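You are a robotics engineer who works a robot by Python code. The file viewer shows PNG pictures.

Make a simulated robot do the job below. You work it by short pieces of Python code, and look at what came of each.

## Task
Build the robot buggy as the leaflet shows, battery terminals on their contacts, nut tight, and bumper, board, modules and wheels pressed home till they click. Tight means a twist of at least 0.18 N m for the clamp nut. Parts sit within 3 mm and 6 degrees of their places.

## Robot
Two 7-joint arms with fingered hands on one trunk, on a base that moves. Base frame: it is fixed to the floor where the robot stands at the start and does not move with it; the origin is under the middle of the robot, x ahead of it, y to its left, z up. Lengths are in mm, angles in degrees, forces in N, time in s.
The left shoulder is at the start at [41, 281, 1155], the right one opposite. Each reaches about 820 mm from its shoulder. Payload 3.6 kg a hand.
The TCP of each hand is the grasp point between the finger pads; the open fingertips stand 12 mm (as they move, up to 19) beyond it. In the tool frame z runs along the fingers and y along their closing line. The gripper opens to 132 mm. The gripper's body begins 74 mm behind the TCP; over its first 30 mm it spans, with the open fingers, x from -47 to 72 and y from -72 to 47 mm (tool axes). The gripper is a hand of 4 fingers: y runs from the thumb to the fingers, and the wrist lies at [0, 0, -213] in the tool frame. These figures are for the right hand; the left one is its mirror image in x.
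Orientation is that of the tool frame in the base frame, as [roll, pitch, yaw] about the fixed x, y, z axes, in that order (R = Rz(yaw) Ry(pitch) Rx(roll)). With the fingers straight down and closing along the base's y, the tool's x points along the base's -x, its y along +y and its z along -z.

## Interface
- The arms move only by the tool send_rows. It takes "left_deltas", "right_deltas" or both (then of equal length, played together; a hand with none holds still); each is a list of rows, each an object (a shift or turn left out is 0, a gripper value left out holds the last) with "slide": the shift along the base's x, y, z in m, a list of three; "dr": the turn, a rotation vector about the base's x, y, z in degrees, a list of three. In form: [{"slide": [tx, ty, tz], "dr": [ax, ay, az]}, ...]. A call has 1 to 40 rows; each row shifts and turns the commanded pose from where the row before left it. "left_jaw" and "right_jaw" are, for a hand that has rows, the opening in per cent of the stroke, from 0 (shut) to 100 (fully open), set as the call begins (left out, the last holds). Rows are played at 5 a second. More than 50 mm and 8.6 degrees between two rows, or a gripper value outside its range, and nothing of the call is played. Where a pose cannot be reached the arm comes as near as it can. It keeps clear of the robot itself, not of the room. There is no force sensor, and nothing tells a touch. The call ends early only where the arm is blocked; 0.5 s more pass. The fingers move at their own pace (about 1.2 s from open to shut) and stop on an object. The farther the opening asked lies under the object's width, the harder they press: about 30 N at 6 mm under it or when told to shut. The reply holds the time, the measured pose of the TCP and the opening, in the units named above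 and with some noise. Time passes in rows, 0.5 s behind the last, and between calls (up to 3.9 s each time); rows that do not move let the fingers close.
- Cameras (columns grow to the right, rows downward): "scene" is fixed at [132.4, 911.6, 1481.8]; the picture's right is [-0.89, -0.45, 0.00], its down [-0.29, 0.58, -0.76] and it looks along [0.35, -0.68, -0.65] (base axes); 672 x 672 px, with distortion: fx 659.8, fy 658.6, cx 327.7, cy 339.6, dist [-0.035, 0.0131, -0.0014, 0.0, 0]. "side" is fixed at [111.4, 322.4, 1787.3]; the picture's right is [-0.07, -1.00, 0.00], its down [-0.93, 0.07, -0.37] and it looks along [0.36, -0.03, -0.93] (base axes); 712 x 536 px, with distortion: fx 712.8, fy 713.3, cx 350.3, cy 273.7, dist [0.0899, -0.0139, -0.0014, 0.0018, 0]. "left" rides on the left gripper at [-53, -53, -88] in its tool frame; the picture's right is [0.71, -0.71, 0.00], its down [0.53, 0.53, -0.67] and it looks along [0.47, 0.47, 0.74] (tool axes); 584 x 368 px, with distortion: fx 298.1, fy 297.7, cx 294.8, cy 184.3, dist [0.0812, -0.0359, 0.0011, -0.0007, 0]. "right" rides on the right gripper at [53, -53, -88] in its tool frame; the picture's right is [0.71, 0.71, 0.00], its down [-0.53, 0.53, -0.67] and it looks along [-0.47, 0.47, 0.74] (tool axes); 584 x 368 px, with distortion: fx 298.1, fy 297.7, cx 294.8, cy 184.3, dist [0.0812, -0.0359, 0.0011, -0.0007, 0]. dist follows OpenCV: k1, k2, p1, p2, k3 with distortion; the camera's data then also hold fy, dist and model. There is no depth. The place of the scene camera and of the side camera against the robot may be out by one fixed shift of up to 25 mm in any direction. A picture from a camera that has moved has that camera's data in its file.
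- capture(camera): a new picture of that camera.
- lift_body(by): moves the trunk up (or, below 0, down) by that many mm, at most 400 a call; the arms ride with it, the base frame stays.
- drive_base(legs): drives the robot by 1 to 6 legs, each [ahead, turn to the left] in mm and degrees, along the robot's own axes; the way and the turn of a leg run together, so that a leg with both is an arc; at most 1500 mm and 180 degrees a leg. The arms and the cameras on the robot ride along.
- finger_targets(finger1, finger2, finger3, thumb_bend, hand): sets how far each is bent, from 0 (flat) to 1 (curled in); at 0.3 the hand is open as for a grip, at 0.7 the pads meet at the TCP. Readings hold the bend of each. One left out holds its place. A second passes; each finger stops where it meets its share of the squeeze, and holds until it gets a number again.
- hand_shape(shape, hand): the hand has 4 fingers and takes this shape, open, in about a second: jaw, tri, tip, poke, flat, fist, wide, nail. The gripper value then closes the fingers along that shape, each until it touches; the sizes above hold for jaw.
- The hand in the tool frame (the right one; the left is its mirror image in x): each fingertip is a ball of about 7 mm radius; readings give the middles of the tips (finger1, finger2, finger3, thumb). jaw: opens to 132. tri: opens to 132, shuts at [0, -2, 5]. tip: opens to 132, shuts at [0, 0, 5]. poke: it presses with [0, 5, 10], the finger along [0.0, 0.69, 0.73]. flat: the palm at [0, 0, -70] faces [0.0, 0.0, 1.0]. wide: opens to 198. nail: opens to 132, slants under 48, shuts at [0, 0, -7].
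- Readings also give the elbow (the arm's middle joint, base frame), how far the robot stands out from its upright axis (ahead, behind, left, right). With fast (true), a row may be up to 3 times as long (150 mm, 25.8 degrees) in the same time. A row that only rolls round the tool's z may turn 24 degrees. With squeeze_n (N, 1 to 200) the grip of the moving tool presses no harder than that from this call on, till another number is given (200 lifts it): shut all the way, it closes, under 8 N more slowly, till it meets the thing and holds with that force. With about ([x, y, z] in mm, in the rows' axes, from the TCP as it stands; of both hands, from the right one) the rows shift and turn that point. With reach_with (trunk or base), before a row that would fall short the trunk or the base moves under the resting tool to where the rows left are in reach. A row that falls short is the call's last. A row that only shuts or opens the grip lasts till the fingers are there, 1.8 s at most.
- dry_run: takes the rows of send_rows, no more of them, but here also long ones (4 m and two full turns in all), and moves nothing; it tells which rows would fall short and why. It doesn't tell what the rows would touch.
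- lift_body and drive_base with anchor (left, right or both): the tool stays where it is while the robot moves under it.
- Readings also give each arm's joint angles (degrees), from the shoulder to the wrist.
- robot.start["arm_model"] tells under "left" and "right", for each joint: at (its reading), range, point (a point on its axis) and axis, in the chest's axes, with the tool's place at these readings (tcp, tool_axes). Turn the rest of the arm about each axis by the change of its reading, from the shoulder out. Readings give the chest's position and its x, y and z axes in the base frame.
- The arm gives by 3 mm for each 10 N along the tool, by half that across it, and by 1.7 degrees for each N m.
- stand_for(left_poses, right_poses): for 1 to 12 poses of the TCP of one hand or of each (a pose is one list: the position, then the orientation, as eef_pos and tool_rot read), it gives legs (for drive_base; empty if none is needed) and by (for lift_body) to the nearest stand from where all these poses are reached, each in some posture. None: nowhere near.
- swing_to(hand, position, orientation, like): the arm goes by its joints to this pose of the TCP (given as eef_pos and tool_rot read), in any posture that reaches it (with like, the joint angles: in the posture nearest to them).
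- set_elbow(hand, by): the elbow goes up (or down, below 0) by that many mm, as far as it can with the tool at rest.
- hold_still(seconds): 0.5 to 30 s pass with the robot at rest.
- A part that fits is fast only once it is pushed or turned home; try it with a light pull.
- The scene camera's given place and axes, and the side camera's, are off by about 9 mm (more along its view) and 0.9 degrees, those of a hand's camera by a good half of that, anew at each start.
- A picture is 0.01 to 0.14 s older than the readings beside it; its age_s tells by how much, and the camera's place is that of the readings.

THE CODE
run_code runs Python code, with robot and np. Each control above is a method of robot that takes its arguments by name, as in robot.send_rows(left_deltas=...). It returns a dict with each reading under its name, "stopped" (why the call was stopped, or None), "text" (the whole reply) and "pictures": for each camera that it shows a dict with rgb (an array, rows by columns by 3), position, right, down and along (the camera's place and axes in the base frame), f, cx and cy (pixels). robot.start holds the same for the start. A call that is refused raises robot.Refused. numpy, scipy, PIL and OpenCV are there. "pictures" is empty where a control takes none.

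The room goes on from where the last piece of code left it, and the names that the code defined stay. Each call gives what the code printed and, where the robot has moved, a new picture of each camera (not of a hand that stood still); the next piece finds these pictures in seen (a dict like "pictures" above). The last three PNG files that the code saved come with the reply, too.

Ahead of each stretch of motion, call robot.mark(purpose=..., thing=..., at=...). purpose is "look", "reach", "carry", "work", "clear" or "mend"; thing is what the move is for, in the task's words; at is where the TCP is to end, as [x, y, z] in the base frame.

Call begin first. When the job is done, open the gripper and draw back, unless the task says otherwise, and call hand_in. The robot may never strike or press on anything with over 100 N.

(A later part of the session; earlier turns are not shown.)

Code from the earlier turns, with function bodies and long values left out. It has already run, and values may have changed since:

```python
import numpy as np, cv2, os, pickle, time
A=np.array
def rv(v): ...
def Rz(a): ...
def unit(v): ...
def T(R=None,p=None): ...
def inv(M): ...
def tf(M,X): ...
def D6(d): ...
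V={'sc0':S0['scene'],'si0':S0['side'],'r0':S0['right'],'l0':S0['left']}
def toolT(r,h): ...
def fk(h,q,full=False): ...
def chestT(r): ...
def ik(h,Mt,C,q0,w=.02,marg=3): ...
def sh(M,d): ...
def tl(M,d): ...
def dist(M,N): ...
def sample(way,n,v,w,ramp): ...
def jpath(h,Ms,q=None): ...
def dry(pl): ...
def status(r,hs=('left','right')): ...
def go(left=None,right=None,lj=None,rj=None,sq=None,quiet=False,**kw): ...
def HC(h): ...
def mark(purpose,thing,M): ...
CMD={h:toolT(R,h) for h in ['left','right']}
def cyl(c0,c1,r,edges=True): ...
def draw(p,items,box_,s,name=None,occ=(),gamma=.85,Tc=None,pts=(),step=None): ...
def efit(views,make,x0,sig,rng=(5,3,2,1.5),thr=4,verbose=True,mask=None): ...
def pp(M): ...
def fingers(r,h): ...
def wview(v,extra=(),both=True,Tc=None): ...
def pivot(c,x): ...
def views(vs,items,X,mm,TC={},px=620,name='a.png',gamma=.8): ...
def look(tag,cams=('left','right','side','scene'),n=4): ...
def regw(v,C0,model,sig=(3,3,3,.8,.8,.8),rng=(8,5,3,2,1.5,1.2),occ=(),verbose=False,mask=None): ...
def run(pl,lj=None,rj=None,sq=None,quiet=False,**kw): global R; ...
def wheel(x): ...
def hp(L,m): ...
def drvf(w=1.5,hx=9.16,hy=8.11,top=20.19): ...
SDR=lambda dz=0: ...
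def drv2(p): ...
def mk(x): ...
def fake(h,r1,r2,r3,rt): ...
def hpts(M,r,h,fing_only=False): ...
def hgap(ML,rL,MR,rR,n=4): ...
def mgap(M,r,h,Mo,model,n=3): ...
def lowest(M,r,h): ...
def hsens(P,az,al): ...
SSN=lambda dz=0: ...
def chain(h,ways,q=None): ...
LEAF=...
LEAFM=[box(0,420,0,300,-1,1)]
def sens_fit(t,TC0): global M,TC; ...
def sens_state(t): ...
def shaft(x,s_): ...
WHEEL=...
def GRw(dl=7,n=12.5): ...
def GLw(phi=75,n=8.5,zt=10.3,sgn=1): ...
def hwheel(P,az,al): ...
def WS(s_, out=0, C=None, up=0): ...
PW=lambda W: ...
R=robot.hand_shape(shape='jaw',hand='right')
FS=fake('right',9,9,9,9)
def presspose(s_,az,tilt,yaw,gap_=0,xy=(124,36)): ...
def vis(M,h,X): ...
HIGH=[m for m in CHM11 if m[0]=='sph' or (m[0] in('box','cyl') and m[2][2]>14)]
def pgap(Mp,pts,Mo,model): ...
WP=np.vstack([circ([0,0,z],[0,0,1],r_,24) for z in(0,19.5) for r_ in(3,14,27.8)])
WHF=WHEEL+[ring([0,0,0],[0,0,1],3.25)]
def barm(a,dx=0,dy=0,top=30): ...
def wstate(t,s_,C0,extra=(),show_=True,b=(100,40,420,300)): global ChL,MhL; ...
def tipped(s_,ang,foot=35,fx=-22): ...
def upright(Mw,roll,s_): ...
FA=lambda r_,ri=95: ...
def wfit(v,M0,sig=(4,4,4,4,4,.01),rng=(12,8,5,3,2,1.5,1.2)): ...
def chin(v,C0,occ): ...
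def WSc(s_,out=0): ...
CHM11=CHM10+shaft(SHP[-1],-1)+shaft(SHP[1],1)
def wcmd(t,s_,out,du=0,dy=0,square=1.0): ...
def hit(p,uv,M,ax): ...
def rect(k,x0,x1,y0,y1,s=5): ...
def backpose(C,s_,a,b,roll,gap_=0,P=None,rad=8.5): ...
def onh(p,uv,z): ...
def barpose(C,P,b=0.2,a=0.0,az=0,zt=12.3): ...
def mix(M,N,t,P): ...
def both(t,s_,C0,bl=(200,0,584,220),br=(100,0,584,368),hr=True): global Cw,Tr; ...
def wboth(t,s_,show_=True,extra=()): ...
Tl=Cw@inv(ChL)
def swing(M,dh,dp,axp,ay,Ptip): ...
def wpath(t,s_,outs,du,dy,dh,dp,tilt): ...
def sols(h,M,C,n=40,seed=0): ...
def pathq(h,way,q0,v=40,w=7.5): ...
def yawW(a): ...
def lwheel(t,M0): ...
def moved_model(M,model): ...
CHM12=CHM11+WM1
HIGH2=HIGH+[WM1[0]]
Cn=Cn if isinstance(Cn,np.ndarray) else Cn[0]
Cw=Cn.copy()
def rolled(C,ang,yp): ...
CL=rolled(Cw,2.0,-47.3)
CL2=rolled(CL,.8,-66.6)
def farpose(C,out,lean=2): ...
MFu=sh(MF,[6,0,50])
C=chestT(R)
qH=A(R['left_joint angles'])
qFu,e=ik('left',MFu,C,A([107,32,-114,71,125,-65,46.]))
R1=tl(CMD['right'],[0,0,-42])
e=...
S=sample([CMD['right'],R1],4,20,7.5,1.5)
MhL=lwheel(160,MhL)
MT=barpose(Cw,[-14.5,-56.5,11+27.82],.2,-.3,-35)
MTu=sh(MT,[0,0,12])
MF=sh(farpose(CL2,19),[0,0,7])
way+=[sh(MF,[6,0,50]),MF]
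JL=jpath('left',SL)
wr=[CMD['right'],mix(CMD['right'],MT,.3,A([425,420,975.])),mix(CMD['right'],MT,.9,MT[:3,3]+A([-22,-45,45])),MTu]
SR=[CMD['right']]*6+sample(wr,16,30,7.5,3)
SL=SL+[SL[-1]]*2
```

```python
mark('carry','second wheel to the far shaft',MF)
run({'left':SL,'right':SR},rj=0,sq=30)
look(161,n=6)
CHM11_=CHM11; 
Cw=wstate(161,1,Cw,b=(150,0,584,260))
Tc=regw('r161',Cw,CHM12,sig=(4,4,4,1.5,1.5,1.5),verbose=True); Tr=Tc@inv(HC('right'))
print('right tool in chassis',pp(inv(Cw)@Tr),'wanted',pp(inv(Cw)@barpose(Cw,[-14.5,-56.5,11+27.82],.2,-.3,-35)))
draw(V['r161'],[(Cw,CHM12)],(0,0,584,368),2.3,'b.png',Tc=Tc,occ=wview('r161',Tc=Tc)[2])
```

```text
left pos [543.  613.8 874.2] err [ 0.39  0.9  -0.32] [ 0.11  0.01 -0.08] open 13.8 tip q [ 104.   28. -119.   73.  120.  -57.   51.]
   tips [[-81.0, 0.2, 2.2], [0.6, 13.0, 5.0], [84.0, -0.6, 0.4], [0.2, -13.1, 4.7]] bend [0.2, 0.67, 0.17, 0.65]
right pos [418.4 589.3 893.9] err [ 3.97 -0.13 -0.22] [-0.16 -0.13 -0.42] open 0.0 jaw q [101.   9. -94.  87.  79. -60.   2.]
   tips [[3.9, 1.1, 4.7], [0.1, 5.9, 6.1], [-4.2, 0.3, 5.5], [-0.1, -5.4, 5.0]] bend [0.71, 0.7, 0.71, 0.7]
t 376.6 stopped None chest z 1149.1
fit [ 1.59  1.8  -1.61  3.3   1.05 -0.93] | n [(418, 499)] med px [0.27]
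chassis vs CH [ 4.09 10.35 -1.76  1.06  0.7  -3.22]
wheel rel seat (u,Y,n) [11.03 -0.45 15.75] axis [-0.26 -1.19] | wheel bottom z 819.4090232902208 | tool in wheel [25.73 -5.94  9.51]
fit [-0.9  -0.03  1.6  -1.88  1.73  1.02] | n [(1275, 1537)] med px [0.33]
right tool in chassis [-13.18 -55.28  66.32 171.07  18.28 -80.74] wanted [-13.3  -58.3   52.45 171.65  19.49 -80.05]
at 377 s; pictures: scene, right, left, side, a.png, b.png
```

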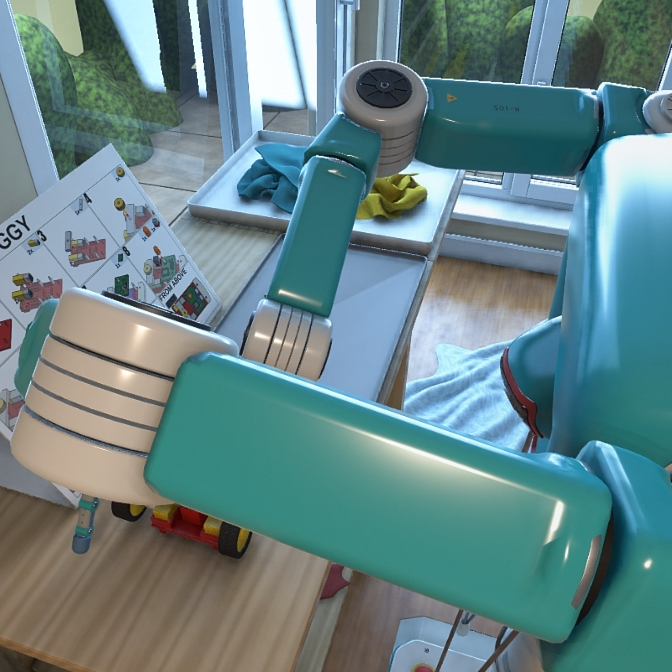

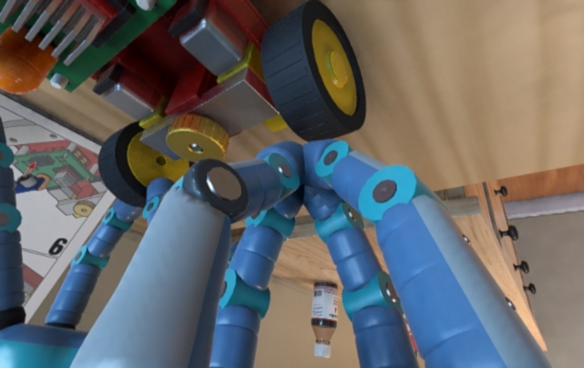

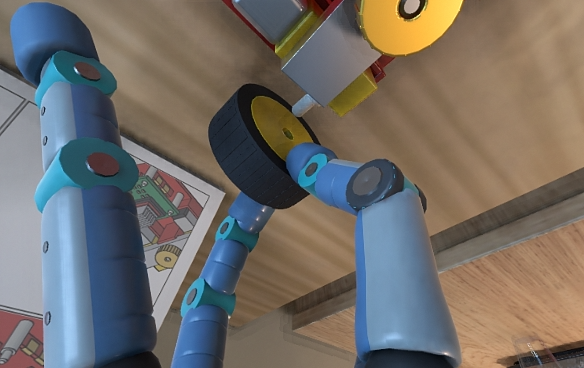

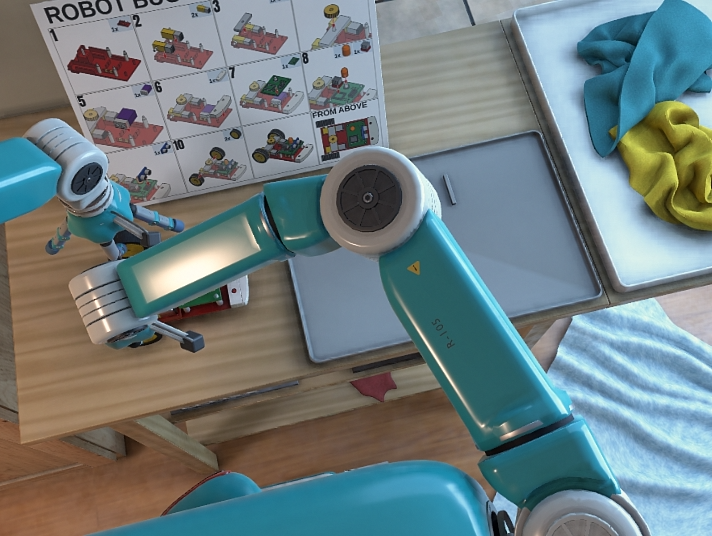

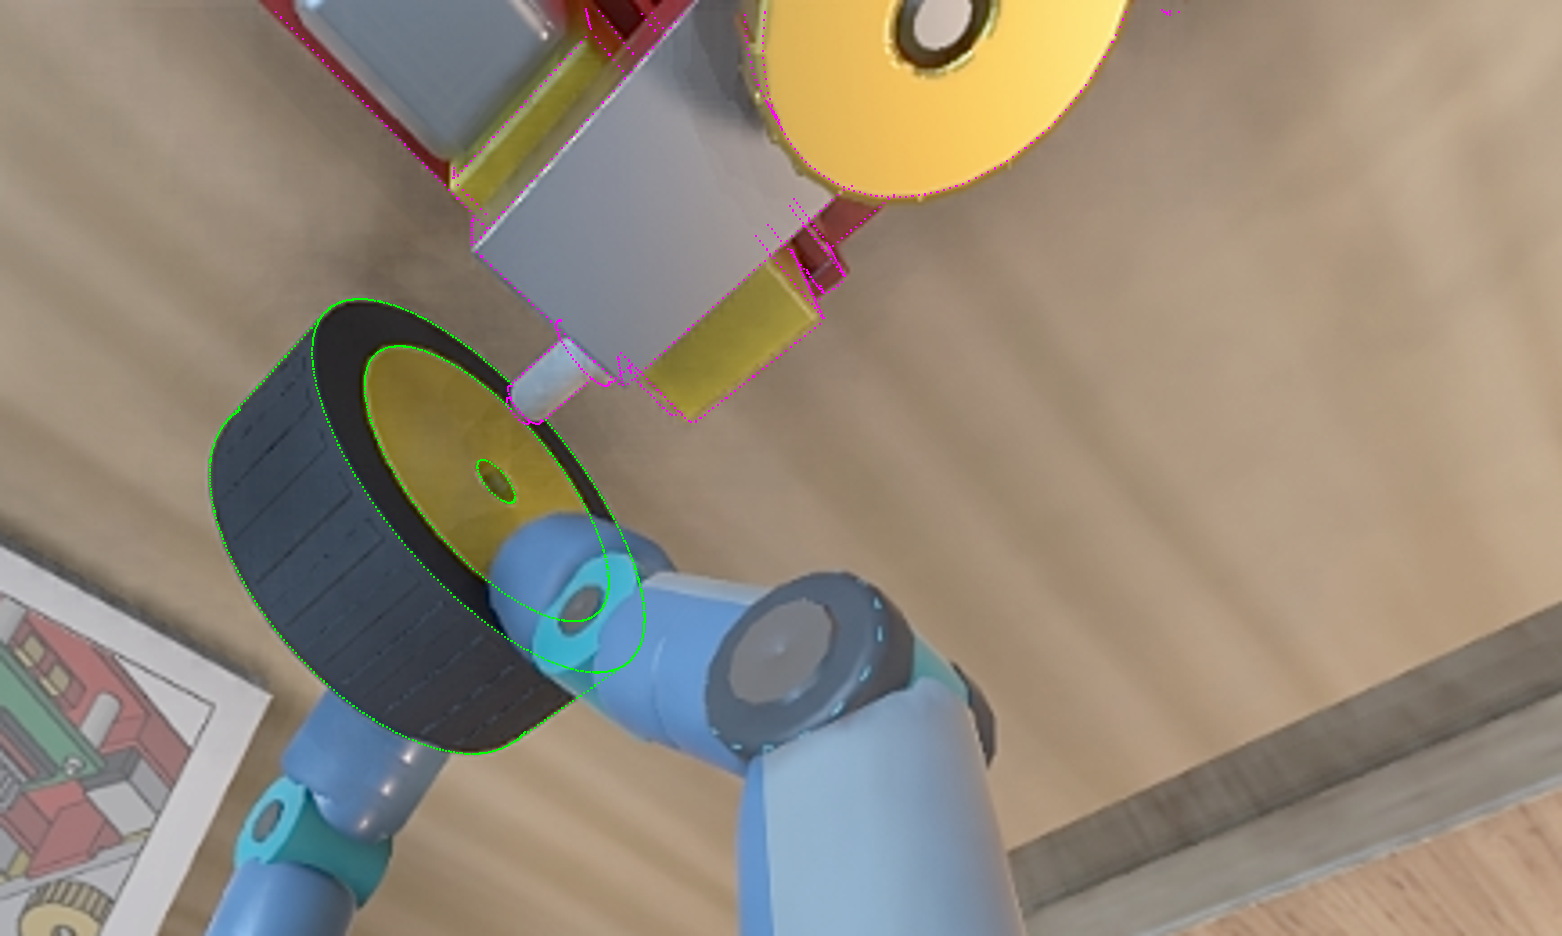

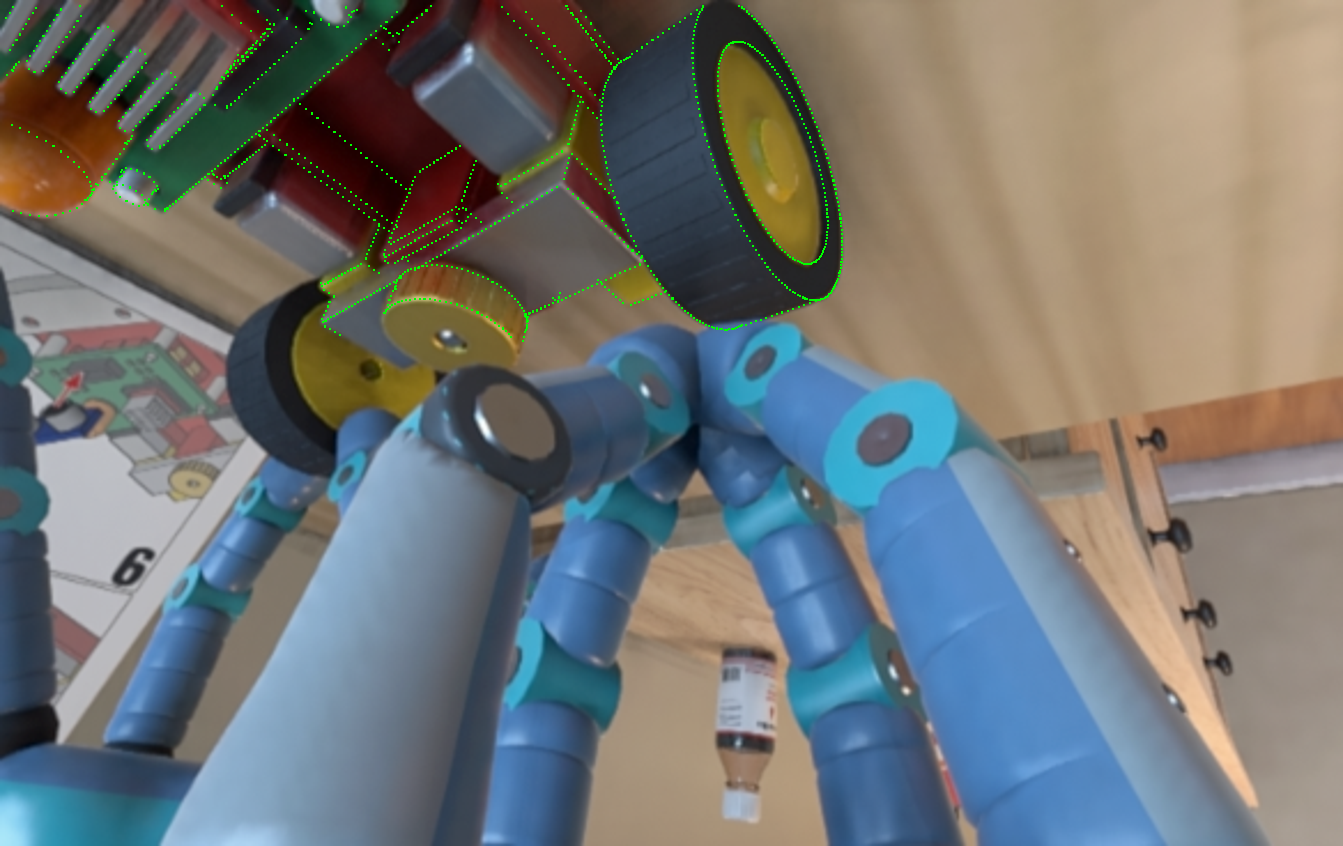

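```python
WH2M=[WHF[0],WHF[3],WHF[4]]
def jfit(t,C0,rng=(6,4,2.5,1.5,1.2),show_=True,csig=(3,3,3,1.5,1.5,1.5),name='a.png'):
    global Cw,ChL,MhL,Tr,Tl
    pl_,pr_=V['l%d'%t],V['r%d'%t]; r=pl_['R']
    TL0,TR0=toolT(r,'left'),toolT(r,'right'); cl,cr=TL0@HC('left'),TR0@HC('right'); Mh0=MhL.copy()
    def parts(x):
        Cx=C0@pivot([0,0,11],x[:6]); TLx=TL0@D6(x[12:18]); TRx=TR0@D6(x[18:24]); Mh=Mh0@D6(x[6:12]); return Cx,TLx,TRx,Mh
    def mk(x):
        Cx,TLx,TRx,Mh=parts(x); dl=TL0@inv(TLx); dr=TR0@inv(TRx); W=TLx@Mh
        return [(dl@Cx,CHM12),(dl@W,WH2M),(dr@Cx,CHM12),(dr@W,WH2M)]
    W0=TL0@Mh0
    vs=[wview('l%d'%t,[(W0,WHEEL[:1])],Tc=cl),wview('l%d'%t,[(C0,CHM12)],Tc=cl),wview('r%d'%t,[(W0,WHEEL[:1])],Tc=cr),wview('r%d'%t,[(C0,CHM12)],Tc=cr)]
    sig=np.r_[A(csig)*.4,[.5,.5,.5,.6,.6,.001],[.25,.25,.25,.04,.04,.04],[.35,.35,.35,.08,.08,.08]]
    x=efit(vs,mk,np.zeros(24),sig,rng=rng,verbose=False)
    Cw,Tl,Tr,MhL=parts(x); ChL=inv(Tl)@Cw; W=Tl@MhL; rel=inv(Cw@WSc(1))@W
    print('offs L',x[12:18].round(2),'R',x[18:24].round(2))
    print('chassis',pp(Cw),'| wheel rel seat',rel[:3,3].round(2),'axis',np.degrees(rel[:2,2]).round(2),'| bottom',round(W[2,3]-27.82,1),'shaft z',tf(Cw,[-14.4,58,11])[2].round(1),'near',tf(Cw,[-14.4,-57,11])[2].round(1))
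    print('right in chassis',pp(inv(Cw)@Tr),'| left in wheel',pp(inv(MhL)))
    if show_:
        TC={'l%d'%t:Tl@HC('left'),'r%d'%t:Tr@HC('right')}
        views(['l%d'%t,'r%d'%t],[(W,WHF),(Cw,CHM12)],W[:3,3],34,TC,gamma=.7,px=800,name=name)
    return rel
rel=jfit(161,Cn)
rel=jfit(161,Cw,rng=(2,1.5,1.2))
```

```text
offs L [-0.27  0.15 -0.08  0.08 -0.03 -0.04] R [ 0.34  0.6   0.1  -0.08 -0.29  0.08]
chassis [473.93 583.63 827.11  -0.44  -0.5  -82.03] | wheel rel seat [10.72 -0.42 16.59] axis [1.15 0.  ] | bottom 820.4 shaft z 837.5 near 838.4
right in chassis [-13.28 -55.15  66.37 171.24  18.1  -80.72] | left in wheel [ 25.76  -5.91   9.49  89.29   0.04 -90.  ]
offs L [-0.19  0.25 -0.04  0.08 -0.05 -0.01] R [ 0.42  0.45 -0.   -0.13 -0.32  0.01]
chassis [474.03 583.61 826.89  -0.45  -0.93 -82.06] | wheel rel seat [11.11 -0.37 16.54] axis [1.18 0.01] | bottom 820.4 shaft z 837.2 near 838.1
right in chassis [-12.6  -55.32  66.73 170.76  18.21 -80.77] | left in wheel [ 25.67  -5.94   9.54  89.31   0.05 -90.  ]
at 377 s; pictures: a.png
```

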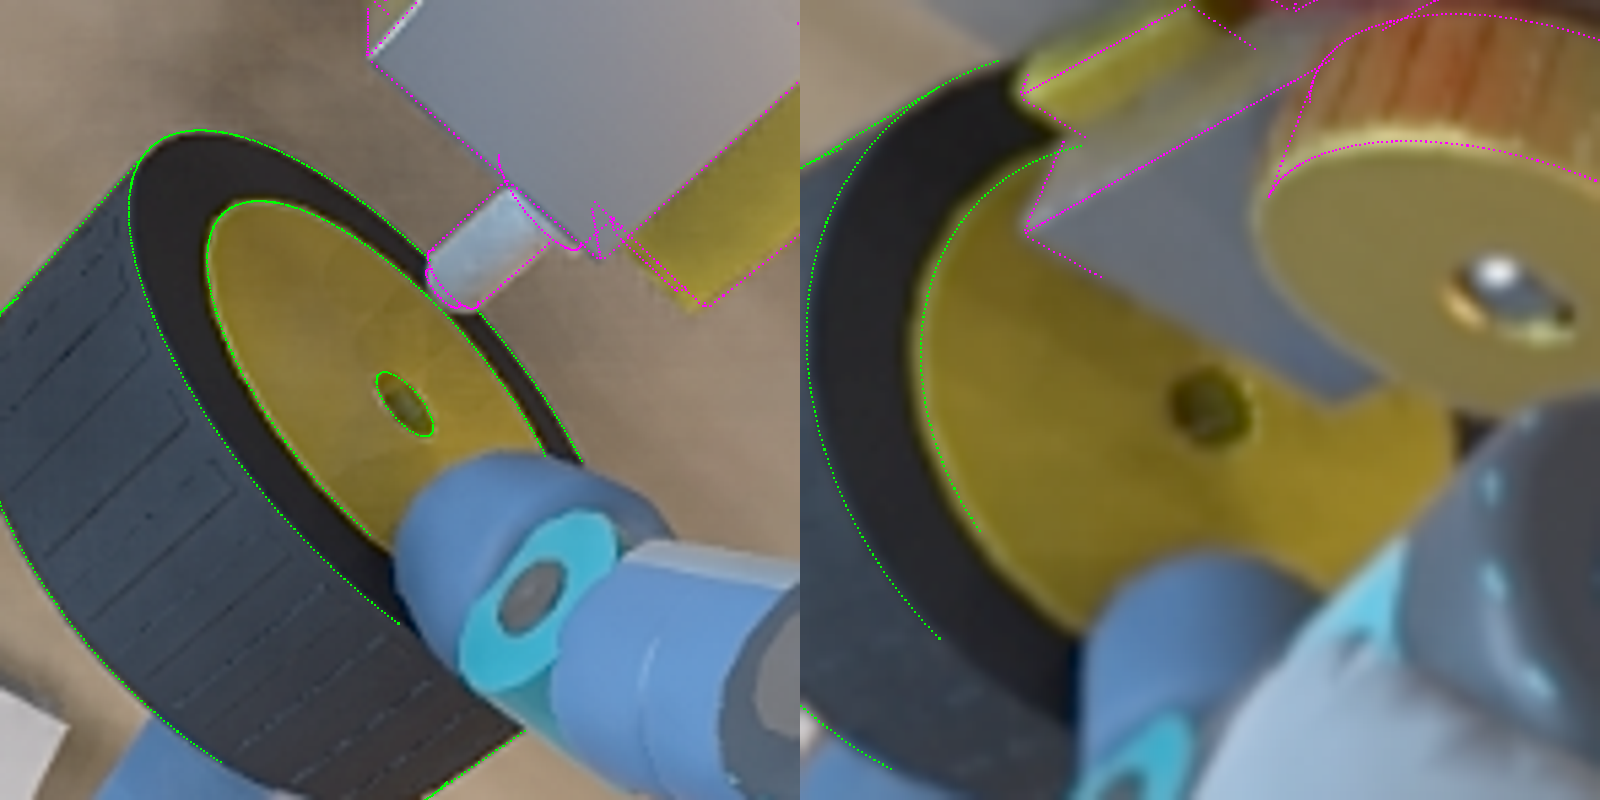

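```python
MT=barpose(Cw,[-14.5,-56.5,11+27.82],.2,-.3,-35)
MTc=sh(CMD['right'],MT[:3,3]-Tr[:3,3]); ay=unit([Cw[0,1],Cw[1,1],0])
SR=sample([CMD['right'],sh(MTc,[0,0,2]),sh(MTc,A([0,0,-1.5])-ay*.3),sh(MTc,A([0,0,-3.5])-ay*2.2)],9,4,7.5,2)
ML_=sh(CMD['left'],A([0,0,-7])-ay*2.8+Cw[:3,0]*.4)
SL=sample([CMD['left'],ML_],9,4,7.5,2)
mark('work','buggy: hold it by the near wheel, far shaft lifted',MTc)
run({'left':SL+[SL[-1]],'right':SR+[SR[-1]]})
_wview=wview
def wview(v,extra=(),both=True,Tc=None):
    p,Tc,occ=_wview(v,extra,both,Tc)
    if V[v]['cam']=='right':
        k=len(extra)+1; M,F=occ[k]
        occ[k]=(M,[cyl(m[1],m[2],m[3]*(.62 if i%3==2 else .85)) for i,m in enumerate(F)])
    return p,Tc,occ
look(162,('left','right'),n=10)
rel=jfit(162,rolled(Cw,1.3,-60),show_=False)
rel=jfit(162,Cw,rng=(2,1.5,1.2))
```

```text
left pos [540.  613.3 867.7] err [0.11 1.18 0.17] [ 0.12 -0.09  0.02] open 13.8 tip q [ 104.   28. -119.   74.  119.  -56.   52.]
   tips [[-82.6, -0.6, 2.1], [0.6, 13.0, 5.0], [84.0, -0.6, 0.4], [0.2, -13.1, 4.7]] bend [0.19, 0.67, 0.17, 0.65]
right pos [413.9 591.3 878.7] err [4.77 2.14 2.35] [ 0.03 -0.39 -0.39] open 0.0 jaw q [100.   8. -94.  86.  77. -59.   4.]
   tips [[3.9, 1.1, 4.7], [0.1, 5.9, 6.1], [-4.2, 0.3, 5.5], [-0.1, -5.4, 5.0]] bend [0.71, 0.7, 0.71, 0.71]
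t 378.7 stopped None chest z 1149.1
offs L [ 0.22 -0.26 -0.35  0.1  -0.07 -0.03] R [-0.21 -0.61  0.51 -0.15 -0.42  0.16]
chassis [474.22 584.2  825.94  -0.29  -0.41 -81.93] | wheel rel seat [ 5.21 -0.31 13.03] axis [ 1.03 -0.04] | bottom 813.9 shaft z 836.5 near 837.1
right in chassis [-14.66 -58.53  52.06 171.1   18.34 -80.92] | left in wheel [ 26.02  -5.84   9.36  89.23  -0.01 -90.  ]
offs L [ 0.28 -0.18 -0.09  0.07 -0.04 -0.01] R [-0.21 -0.61  0.2  -0.07 -0.28  0.09]
chassis [474.08 584.   826.15  -0.4   -0.6  -81.87] | wheel rel seat [ 5.06 -0.42 13.21] axis [1.19 0.09] | bottom 813.8 shaft z 836.6 near 837.4
right in chassis [-14.67 -58.54  52.09 171.03  18.36 -80.93] | left in wheel [ 25.85  -5.88   9.44  89.26   0.03 -90.  ]
at 379 s; pictures: scene, right, left, side, a.png
```

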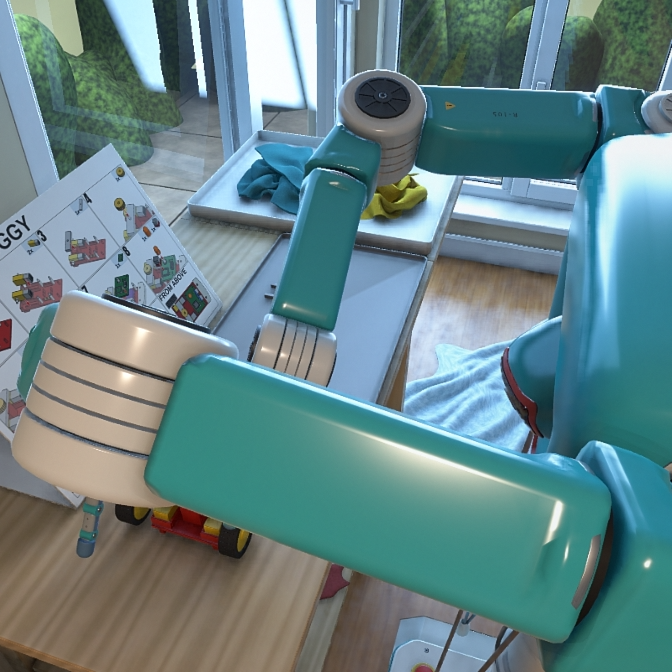

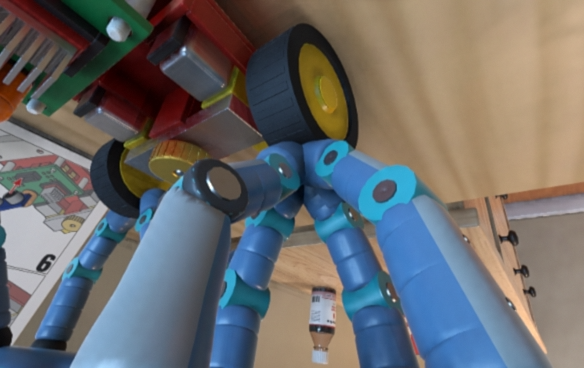

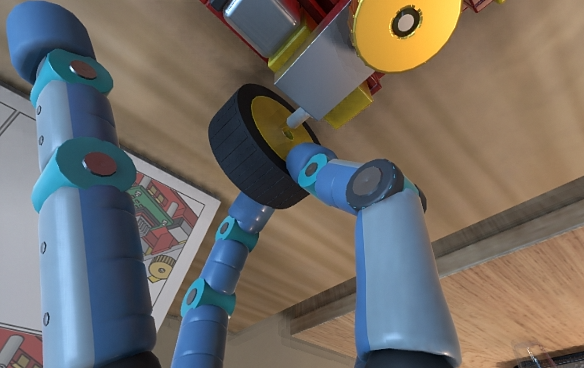

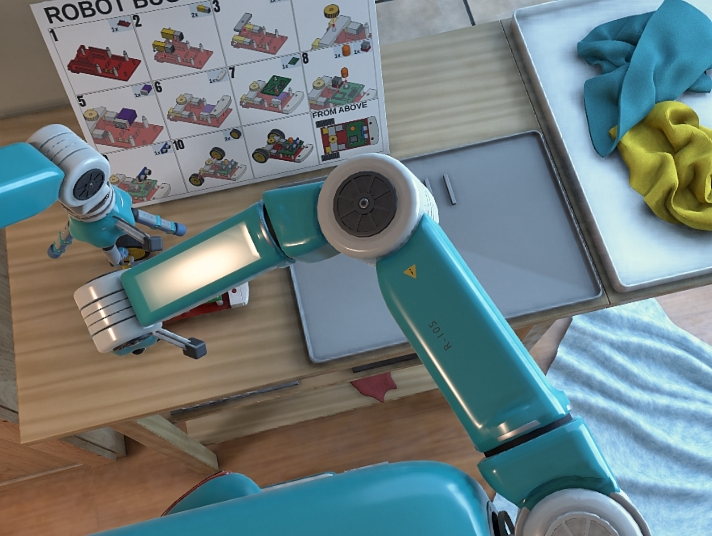

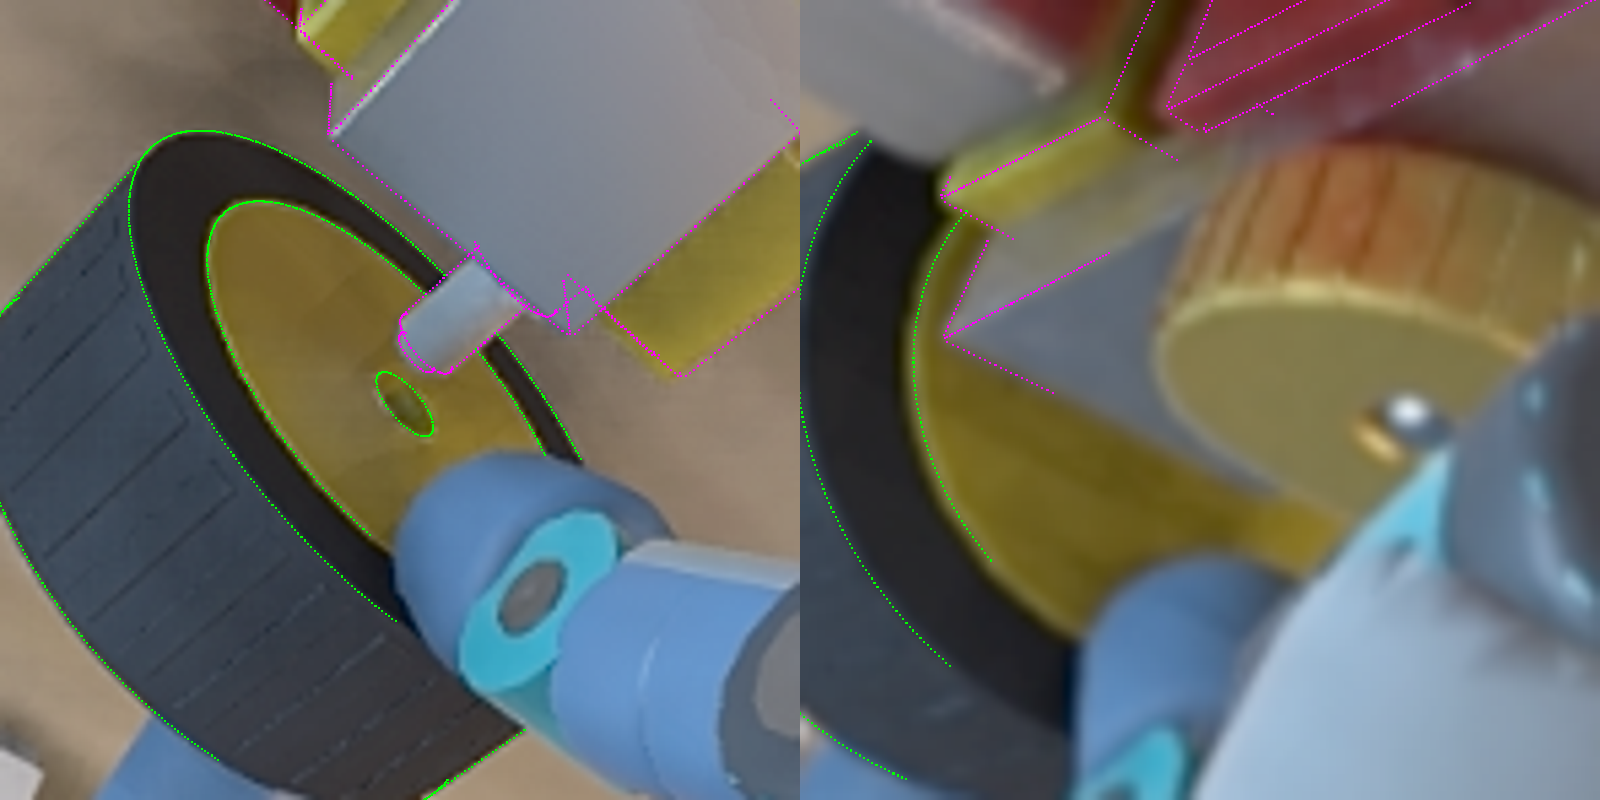

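```python
M=sh(CMD['right'],A([0,0,-1.3])-ay*2.2)
go(right=M,n=3,ramp=1.5,wait=1)
look(163,('left','right'),n=10)
rel=jfit(163,rolled(Cw,1.0,-66),show_=False)
rel=jfit(163,Cw,rng=(2,1.5,1.2))
```

```text
right pos [413.2 590.4 878.5] err [6.25 1.54 3.45] [ 0.06 -0.48 -0.49] open 0.0 jaw q [100.   8. -94.  87.  77. -60.   4.]
   tips [[3.9, 1.1, 4.7], [0.1, 5.9, 6.1], [-4.2, 0.3, 5.5], [-0.1, -5.4, 5.0]] bend [0.71, 0.7, 0.71, 0.71]
t 379.6 stopped None chest z 1149.1
offs L [ 0.07 -0.06 -0.26  0.1  -0.08 -0.02] R [ 0.06 -0.21  0.42 -0.21 -0.4   0.12]
chassis [474.05 584.06 826.37   0.2    0.01 -81.85] | wheel rel seat [ 4.1  -0.19 13.69] axis [0.53 0.04] | bottom 813.9 shaft z 837.6 near 837.2
right in chassis [-14.79 -59.06  51.9  171.41  17.88 -80.94] | left in wheel [ 26.07  -5.83   9.33  89.23  -0.02 -90.  ]
offs L [ 0.07 -0.03 -0.23  0.1  -0.07 -0.02] R [ 0.09 -0.2   0.43 -0.17 -0.41  0.1 ]
chassis [474.05 584.04 826.37   0.24  -0.01 -81.83] | wheel rel seat [ 4.06 -0.2  13.74] axis [0.49 0.07] | bottom 813.9 shaft z 837.6 near 837.1
right in chassis [-14.8  -59.05  51.92 171.42  17.86 -80.95] | left in wheel [ 26.06  -5.83   9.34  89.23  -0.   -90.  ]
at 380 s; pictures: scene, side, a.png
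```

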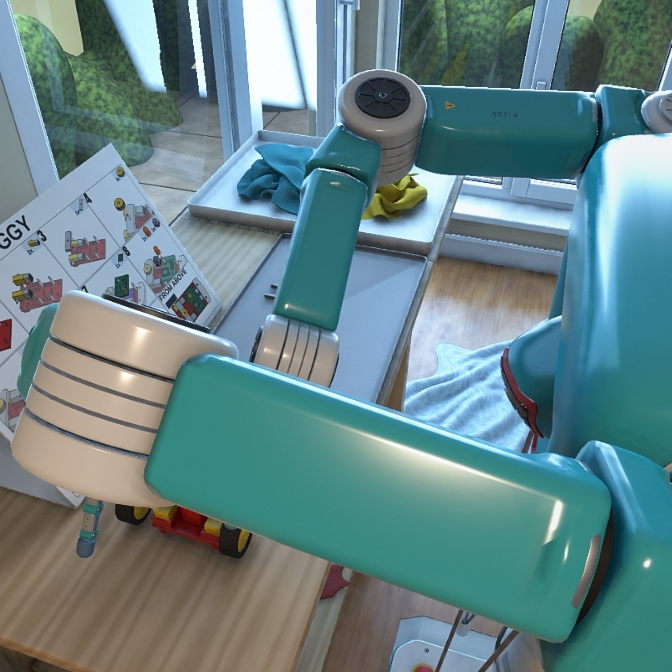

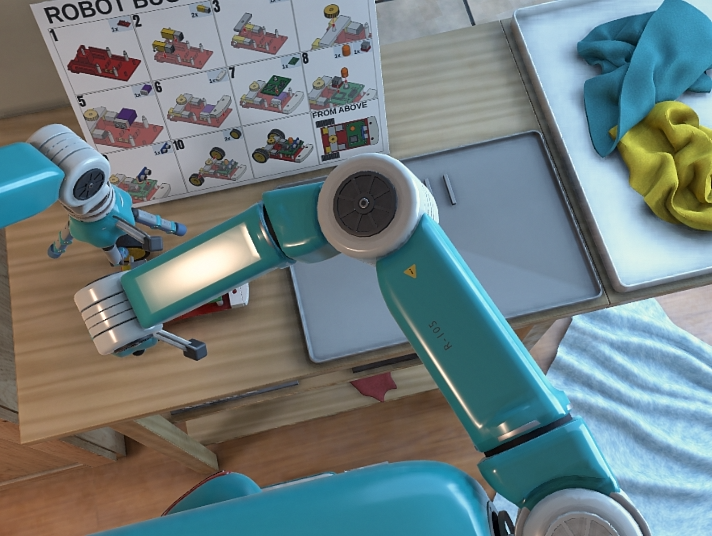

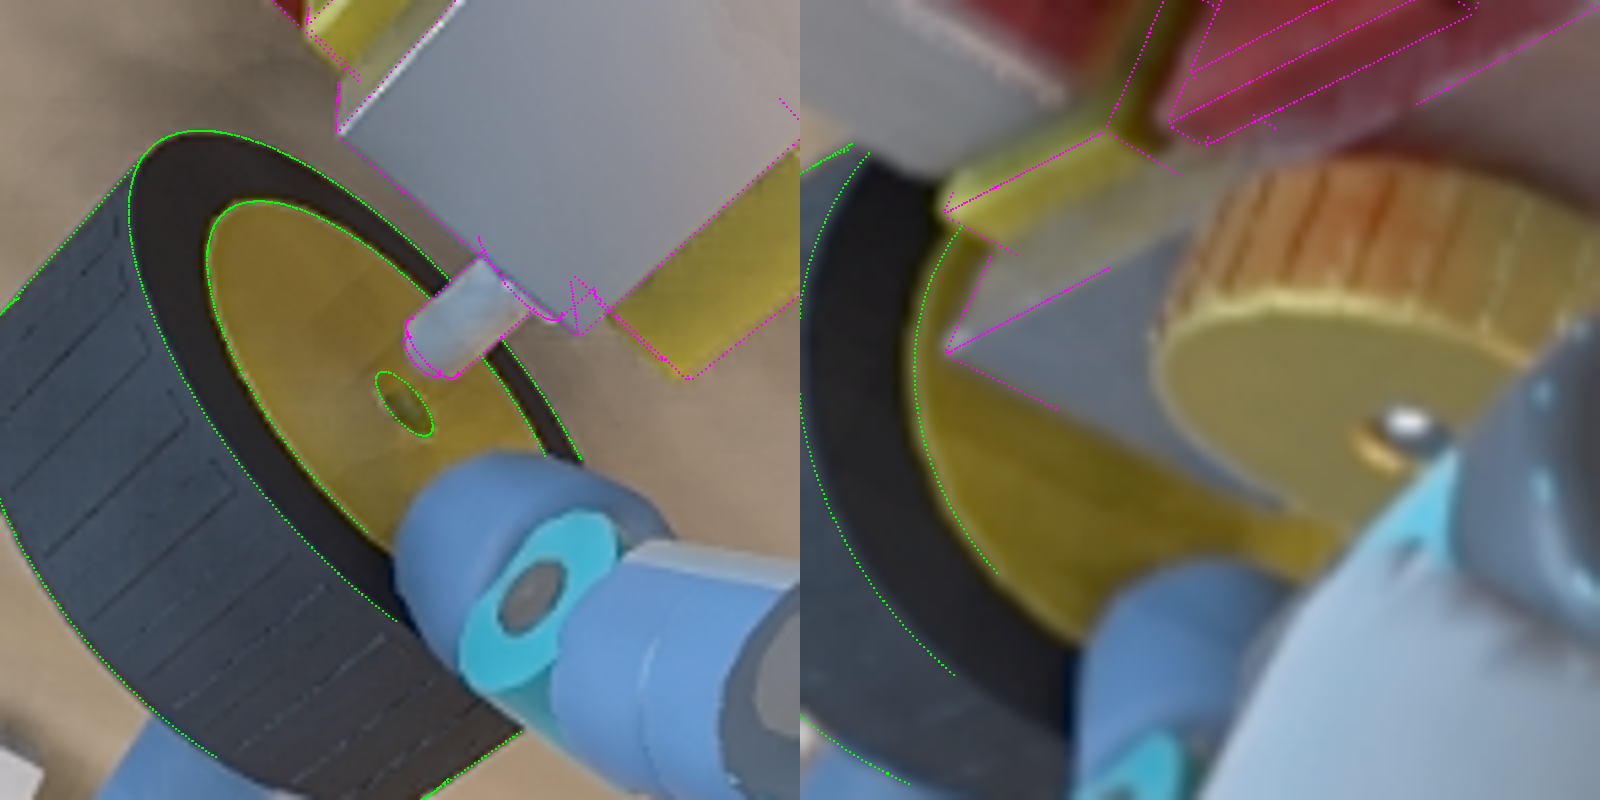

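```python
def wcmd2(t,out,du=0,dy=0,square=1.0):
    W=Tl@MhL; S_=Cw@WSc(1); rel=inv(S_)@W
    Rq=rv(square*np.degrees(np.cross(W[:3,2],S_[:3,2])))
    Wn=T(Rq@W[:3,:3],tf(S_,[du,dy,out])); return Wn@inv(W)@Tl@inv(Tl)@V['l%d'%t]['cmd']['left'] if False else T(Rq@V['l%d'%t]['cmd']['left'][:3,:3],V['l%d'%t]['cmd']['left'][:3,3]+(Wn@inv(MhL))[:3,3]-Tl[:3,3])
ML_=wcmd2(163,13.3,1.5,0,0)
MR_=sh(CMD['right'],-ay*1.7+A([0,0,-.2]))
print(pp(ML_)-pp(CMD['left']))
mark('carry','second wheel to the far shaft',ML_)
go(left=ML_,right=MR_,n=3,ramp=1.5,wait=1)
look(164,('left','right'),n=10)
rel=jfit(164,rolled(Cw,.5,-66),show_=False)
rel=jfit(164,Cw,rng=(2,1.5,1.2))
```

```text
[-0.39 -0.26 -2.57  0.    0.    0.  ]
left pos [539.1 613.8 864.4] err [-0.4   1.94 -0.56] [ 0.12 -0.09  0.02] open 13.8 tip q [ 104.   28. -119.   73.  119.  -56.   52.]
   tips [[-83.1, -0.1, 1.2], [0.6, 13.0, 5.0], [84.0, -0.6, 0.4], [0.2, -13.1, 4.7]] bend [0.19, 0.67, 0.17, 0.65]
right pos [412.2 589.9 879.7] err [6.93 1.28 4.85] [-0.16 -0.44 -0.55] open 0.0 jaw q [100.   8. -95.  87.  77. -60.   5.]
   tips [[3.9, 1.1, 4.7], [0.1, 5.9, 6.1], [-4.2, 0.3, 5.5], [-0.1, -5.4, 5.0]] bend [0.71, 0.7, 0.71, 0.71]
t 380.5 stopped None chest z 1149.1
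offs L [-0.14  0.18 -0.57  0.04 -0.07 -0.04] R [ 0.51  0.18  1.07 -0.24 -0.1   0.17]
chassis [472.67 583.91 827.11   0.3    0.06 -81.91] | wheel rel seat [ 0.23 -0.71 14.4 ] axis [0.49 0.02] | bottom 810.9 shaft z 838.4 near 837.8
right in chassis [-14.8  -58.97  51.74 171.61  17.37 -80.88] | left in wheel [ 25.99  -5.86   9.36  89.23   0.04 -90.  ]
offs L [-0.13  0.23 -0.53  0.04 -0.03 -0.02] R [ 0.66  0.2   0.86 -0.09 -0.07  0.08]
chassis [472.8  584.4  826.38   0.42   0.59 -81.79] | wheel rel seat [ 0.8  -0.24 14.24] axis [0.39 0.17] | bottom 810.9 shaft z 837.9 near 837.1
right in chassis [-14.89 -59.24  52.62 172.32  17.16 -80.74] | left in wheel [ 25.85  -5.9    9.43  89.25   0.07 -90.  ]
at 381 s; pictures: scene, side, a.png
```

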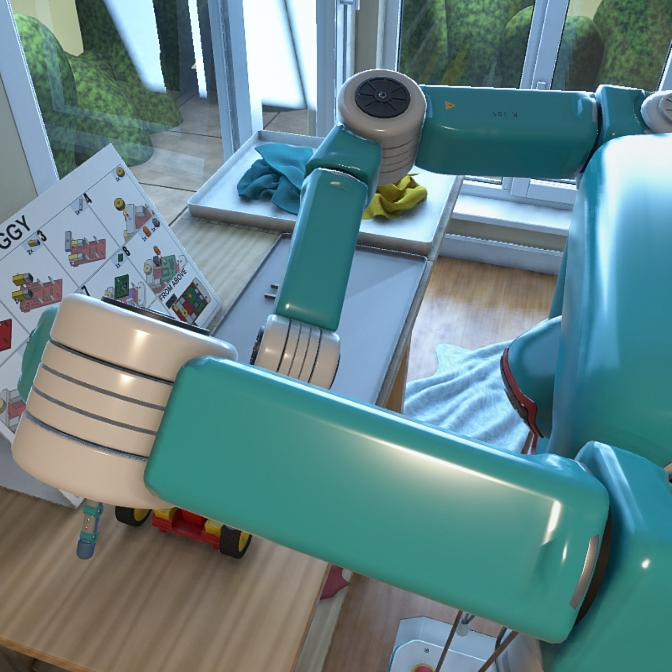

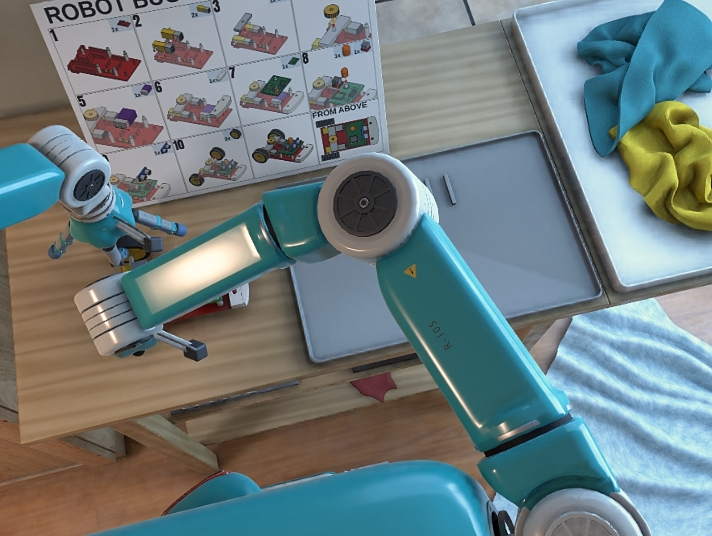

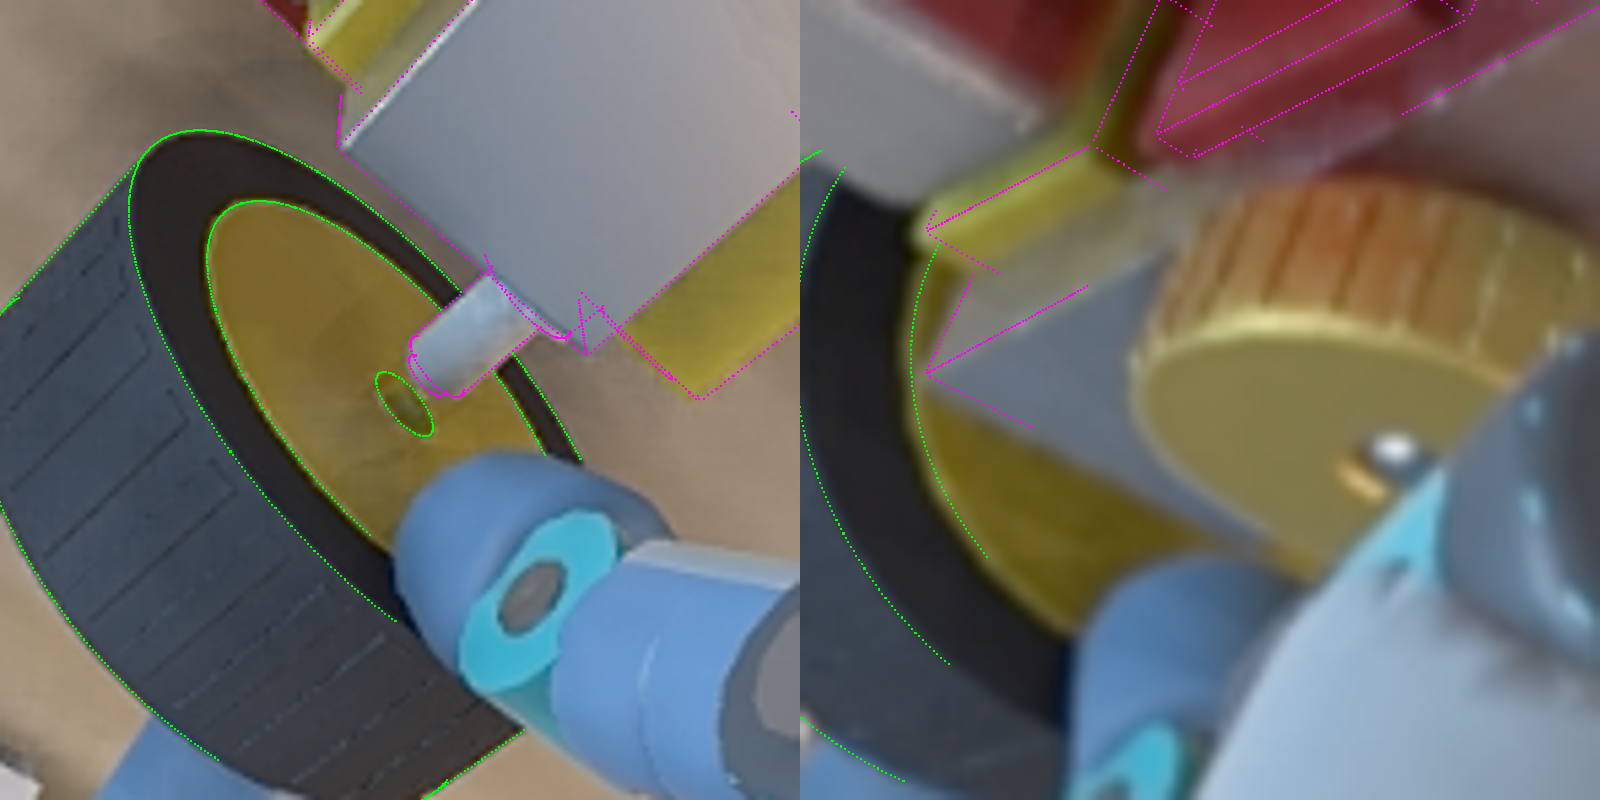

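```python
ML_=wcmd2(164,7.5,0.5,0.2,1.0)
print(pp(ML_)-pp(CMD['left']))
mark('work','second wheel onto its shaft',ML_)
go(left=ML_,n=8,ramp=2,wait=1)
look(165,('left','right'),n=10)
rel=jfit(165,Cw,show_=False)
rel=jfit(165,Cw,rng=(2,1.5,1.2)); status(R,('right',))
```

```text
[-6.45 -1.34 -0.41  0.39  0.    0.16]
left pos [532.9 611.2 866.2] err [-0.15  0.68  1.65] [-0.09 -0.01 -0.14] open 13.8 tip q [ 104.   29. -119.   75.  119.  -55.   53.]
   tips [[-83.1, -0.1, 1.2], [0.6, 13.0, 5.0], [84.0, -0.6, 0.4], [-0.1, -14.5, 4.8]] bend [0.19, 0.67, 0.17, 0.65]
t 382.4 stopped None chest z 1149.1
offs L [ 0.03 -0.04 -0.3   0.08 -0.08 -0.03] R [ 0.15 -0.11  0.67 -0.23 -0.32  0.15]
chassis [473.18 584.03 827.67   0.6    0.29 -81.69] | wheel rel seat [0.3  0.53 7.46] axis [0.73 0.52] | bottom 811.8 shaft z 839.3 near 838.1
right in chassis [-14.99 -58.97  51.88 171.81  17.26 -81.04] | left in wheel [ 26.53  -5.35   9.41  90.31   0.3  -90.  ]
offs L [ 0.09  0.01 -0.27  0.07 -0.07  0.  ] R [ 0.2  -0.23  0.48 -0.24 -0.26  0.05]
chassis [473.14 584.01 827.77   0.63   0.33 -81.54] | wheel rel seat [0.11 0.58 7.63] axis [0.79 0.71] | bottom 811.7 shaft z 839.5 near 838.2
right in chassis [-15.03 -58.94  51.96 171.87  17.18 -81.08] | left in wheel [ 26.54  -5.35   9.42  90.39   0.31 -90.  ]
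right pos [412.1 590.  879.7] err [6.83 1.38 4.85] [-0.16 -0.44 -0.55] open 0.0 jaw q [100.   8. -95.  87.  77. -60.   5.]
   tips [[3.9, 1.1, 4.7], [0.1, 5.9, 6.1], [-4.2, 0.3, 5.5], [-0.1, -5.4, 5.0]] bend [0.71, 0.7, 0.71, 0.71]
t 382.4 stopped None chest z 1149.1
at 382 s; pictures: scene, left, side, a.png
```

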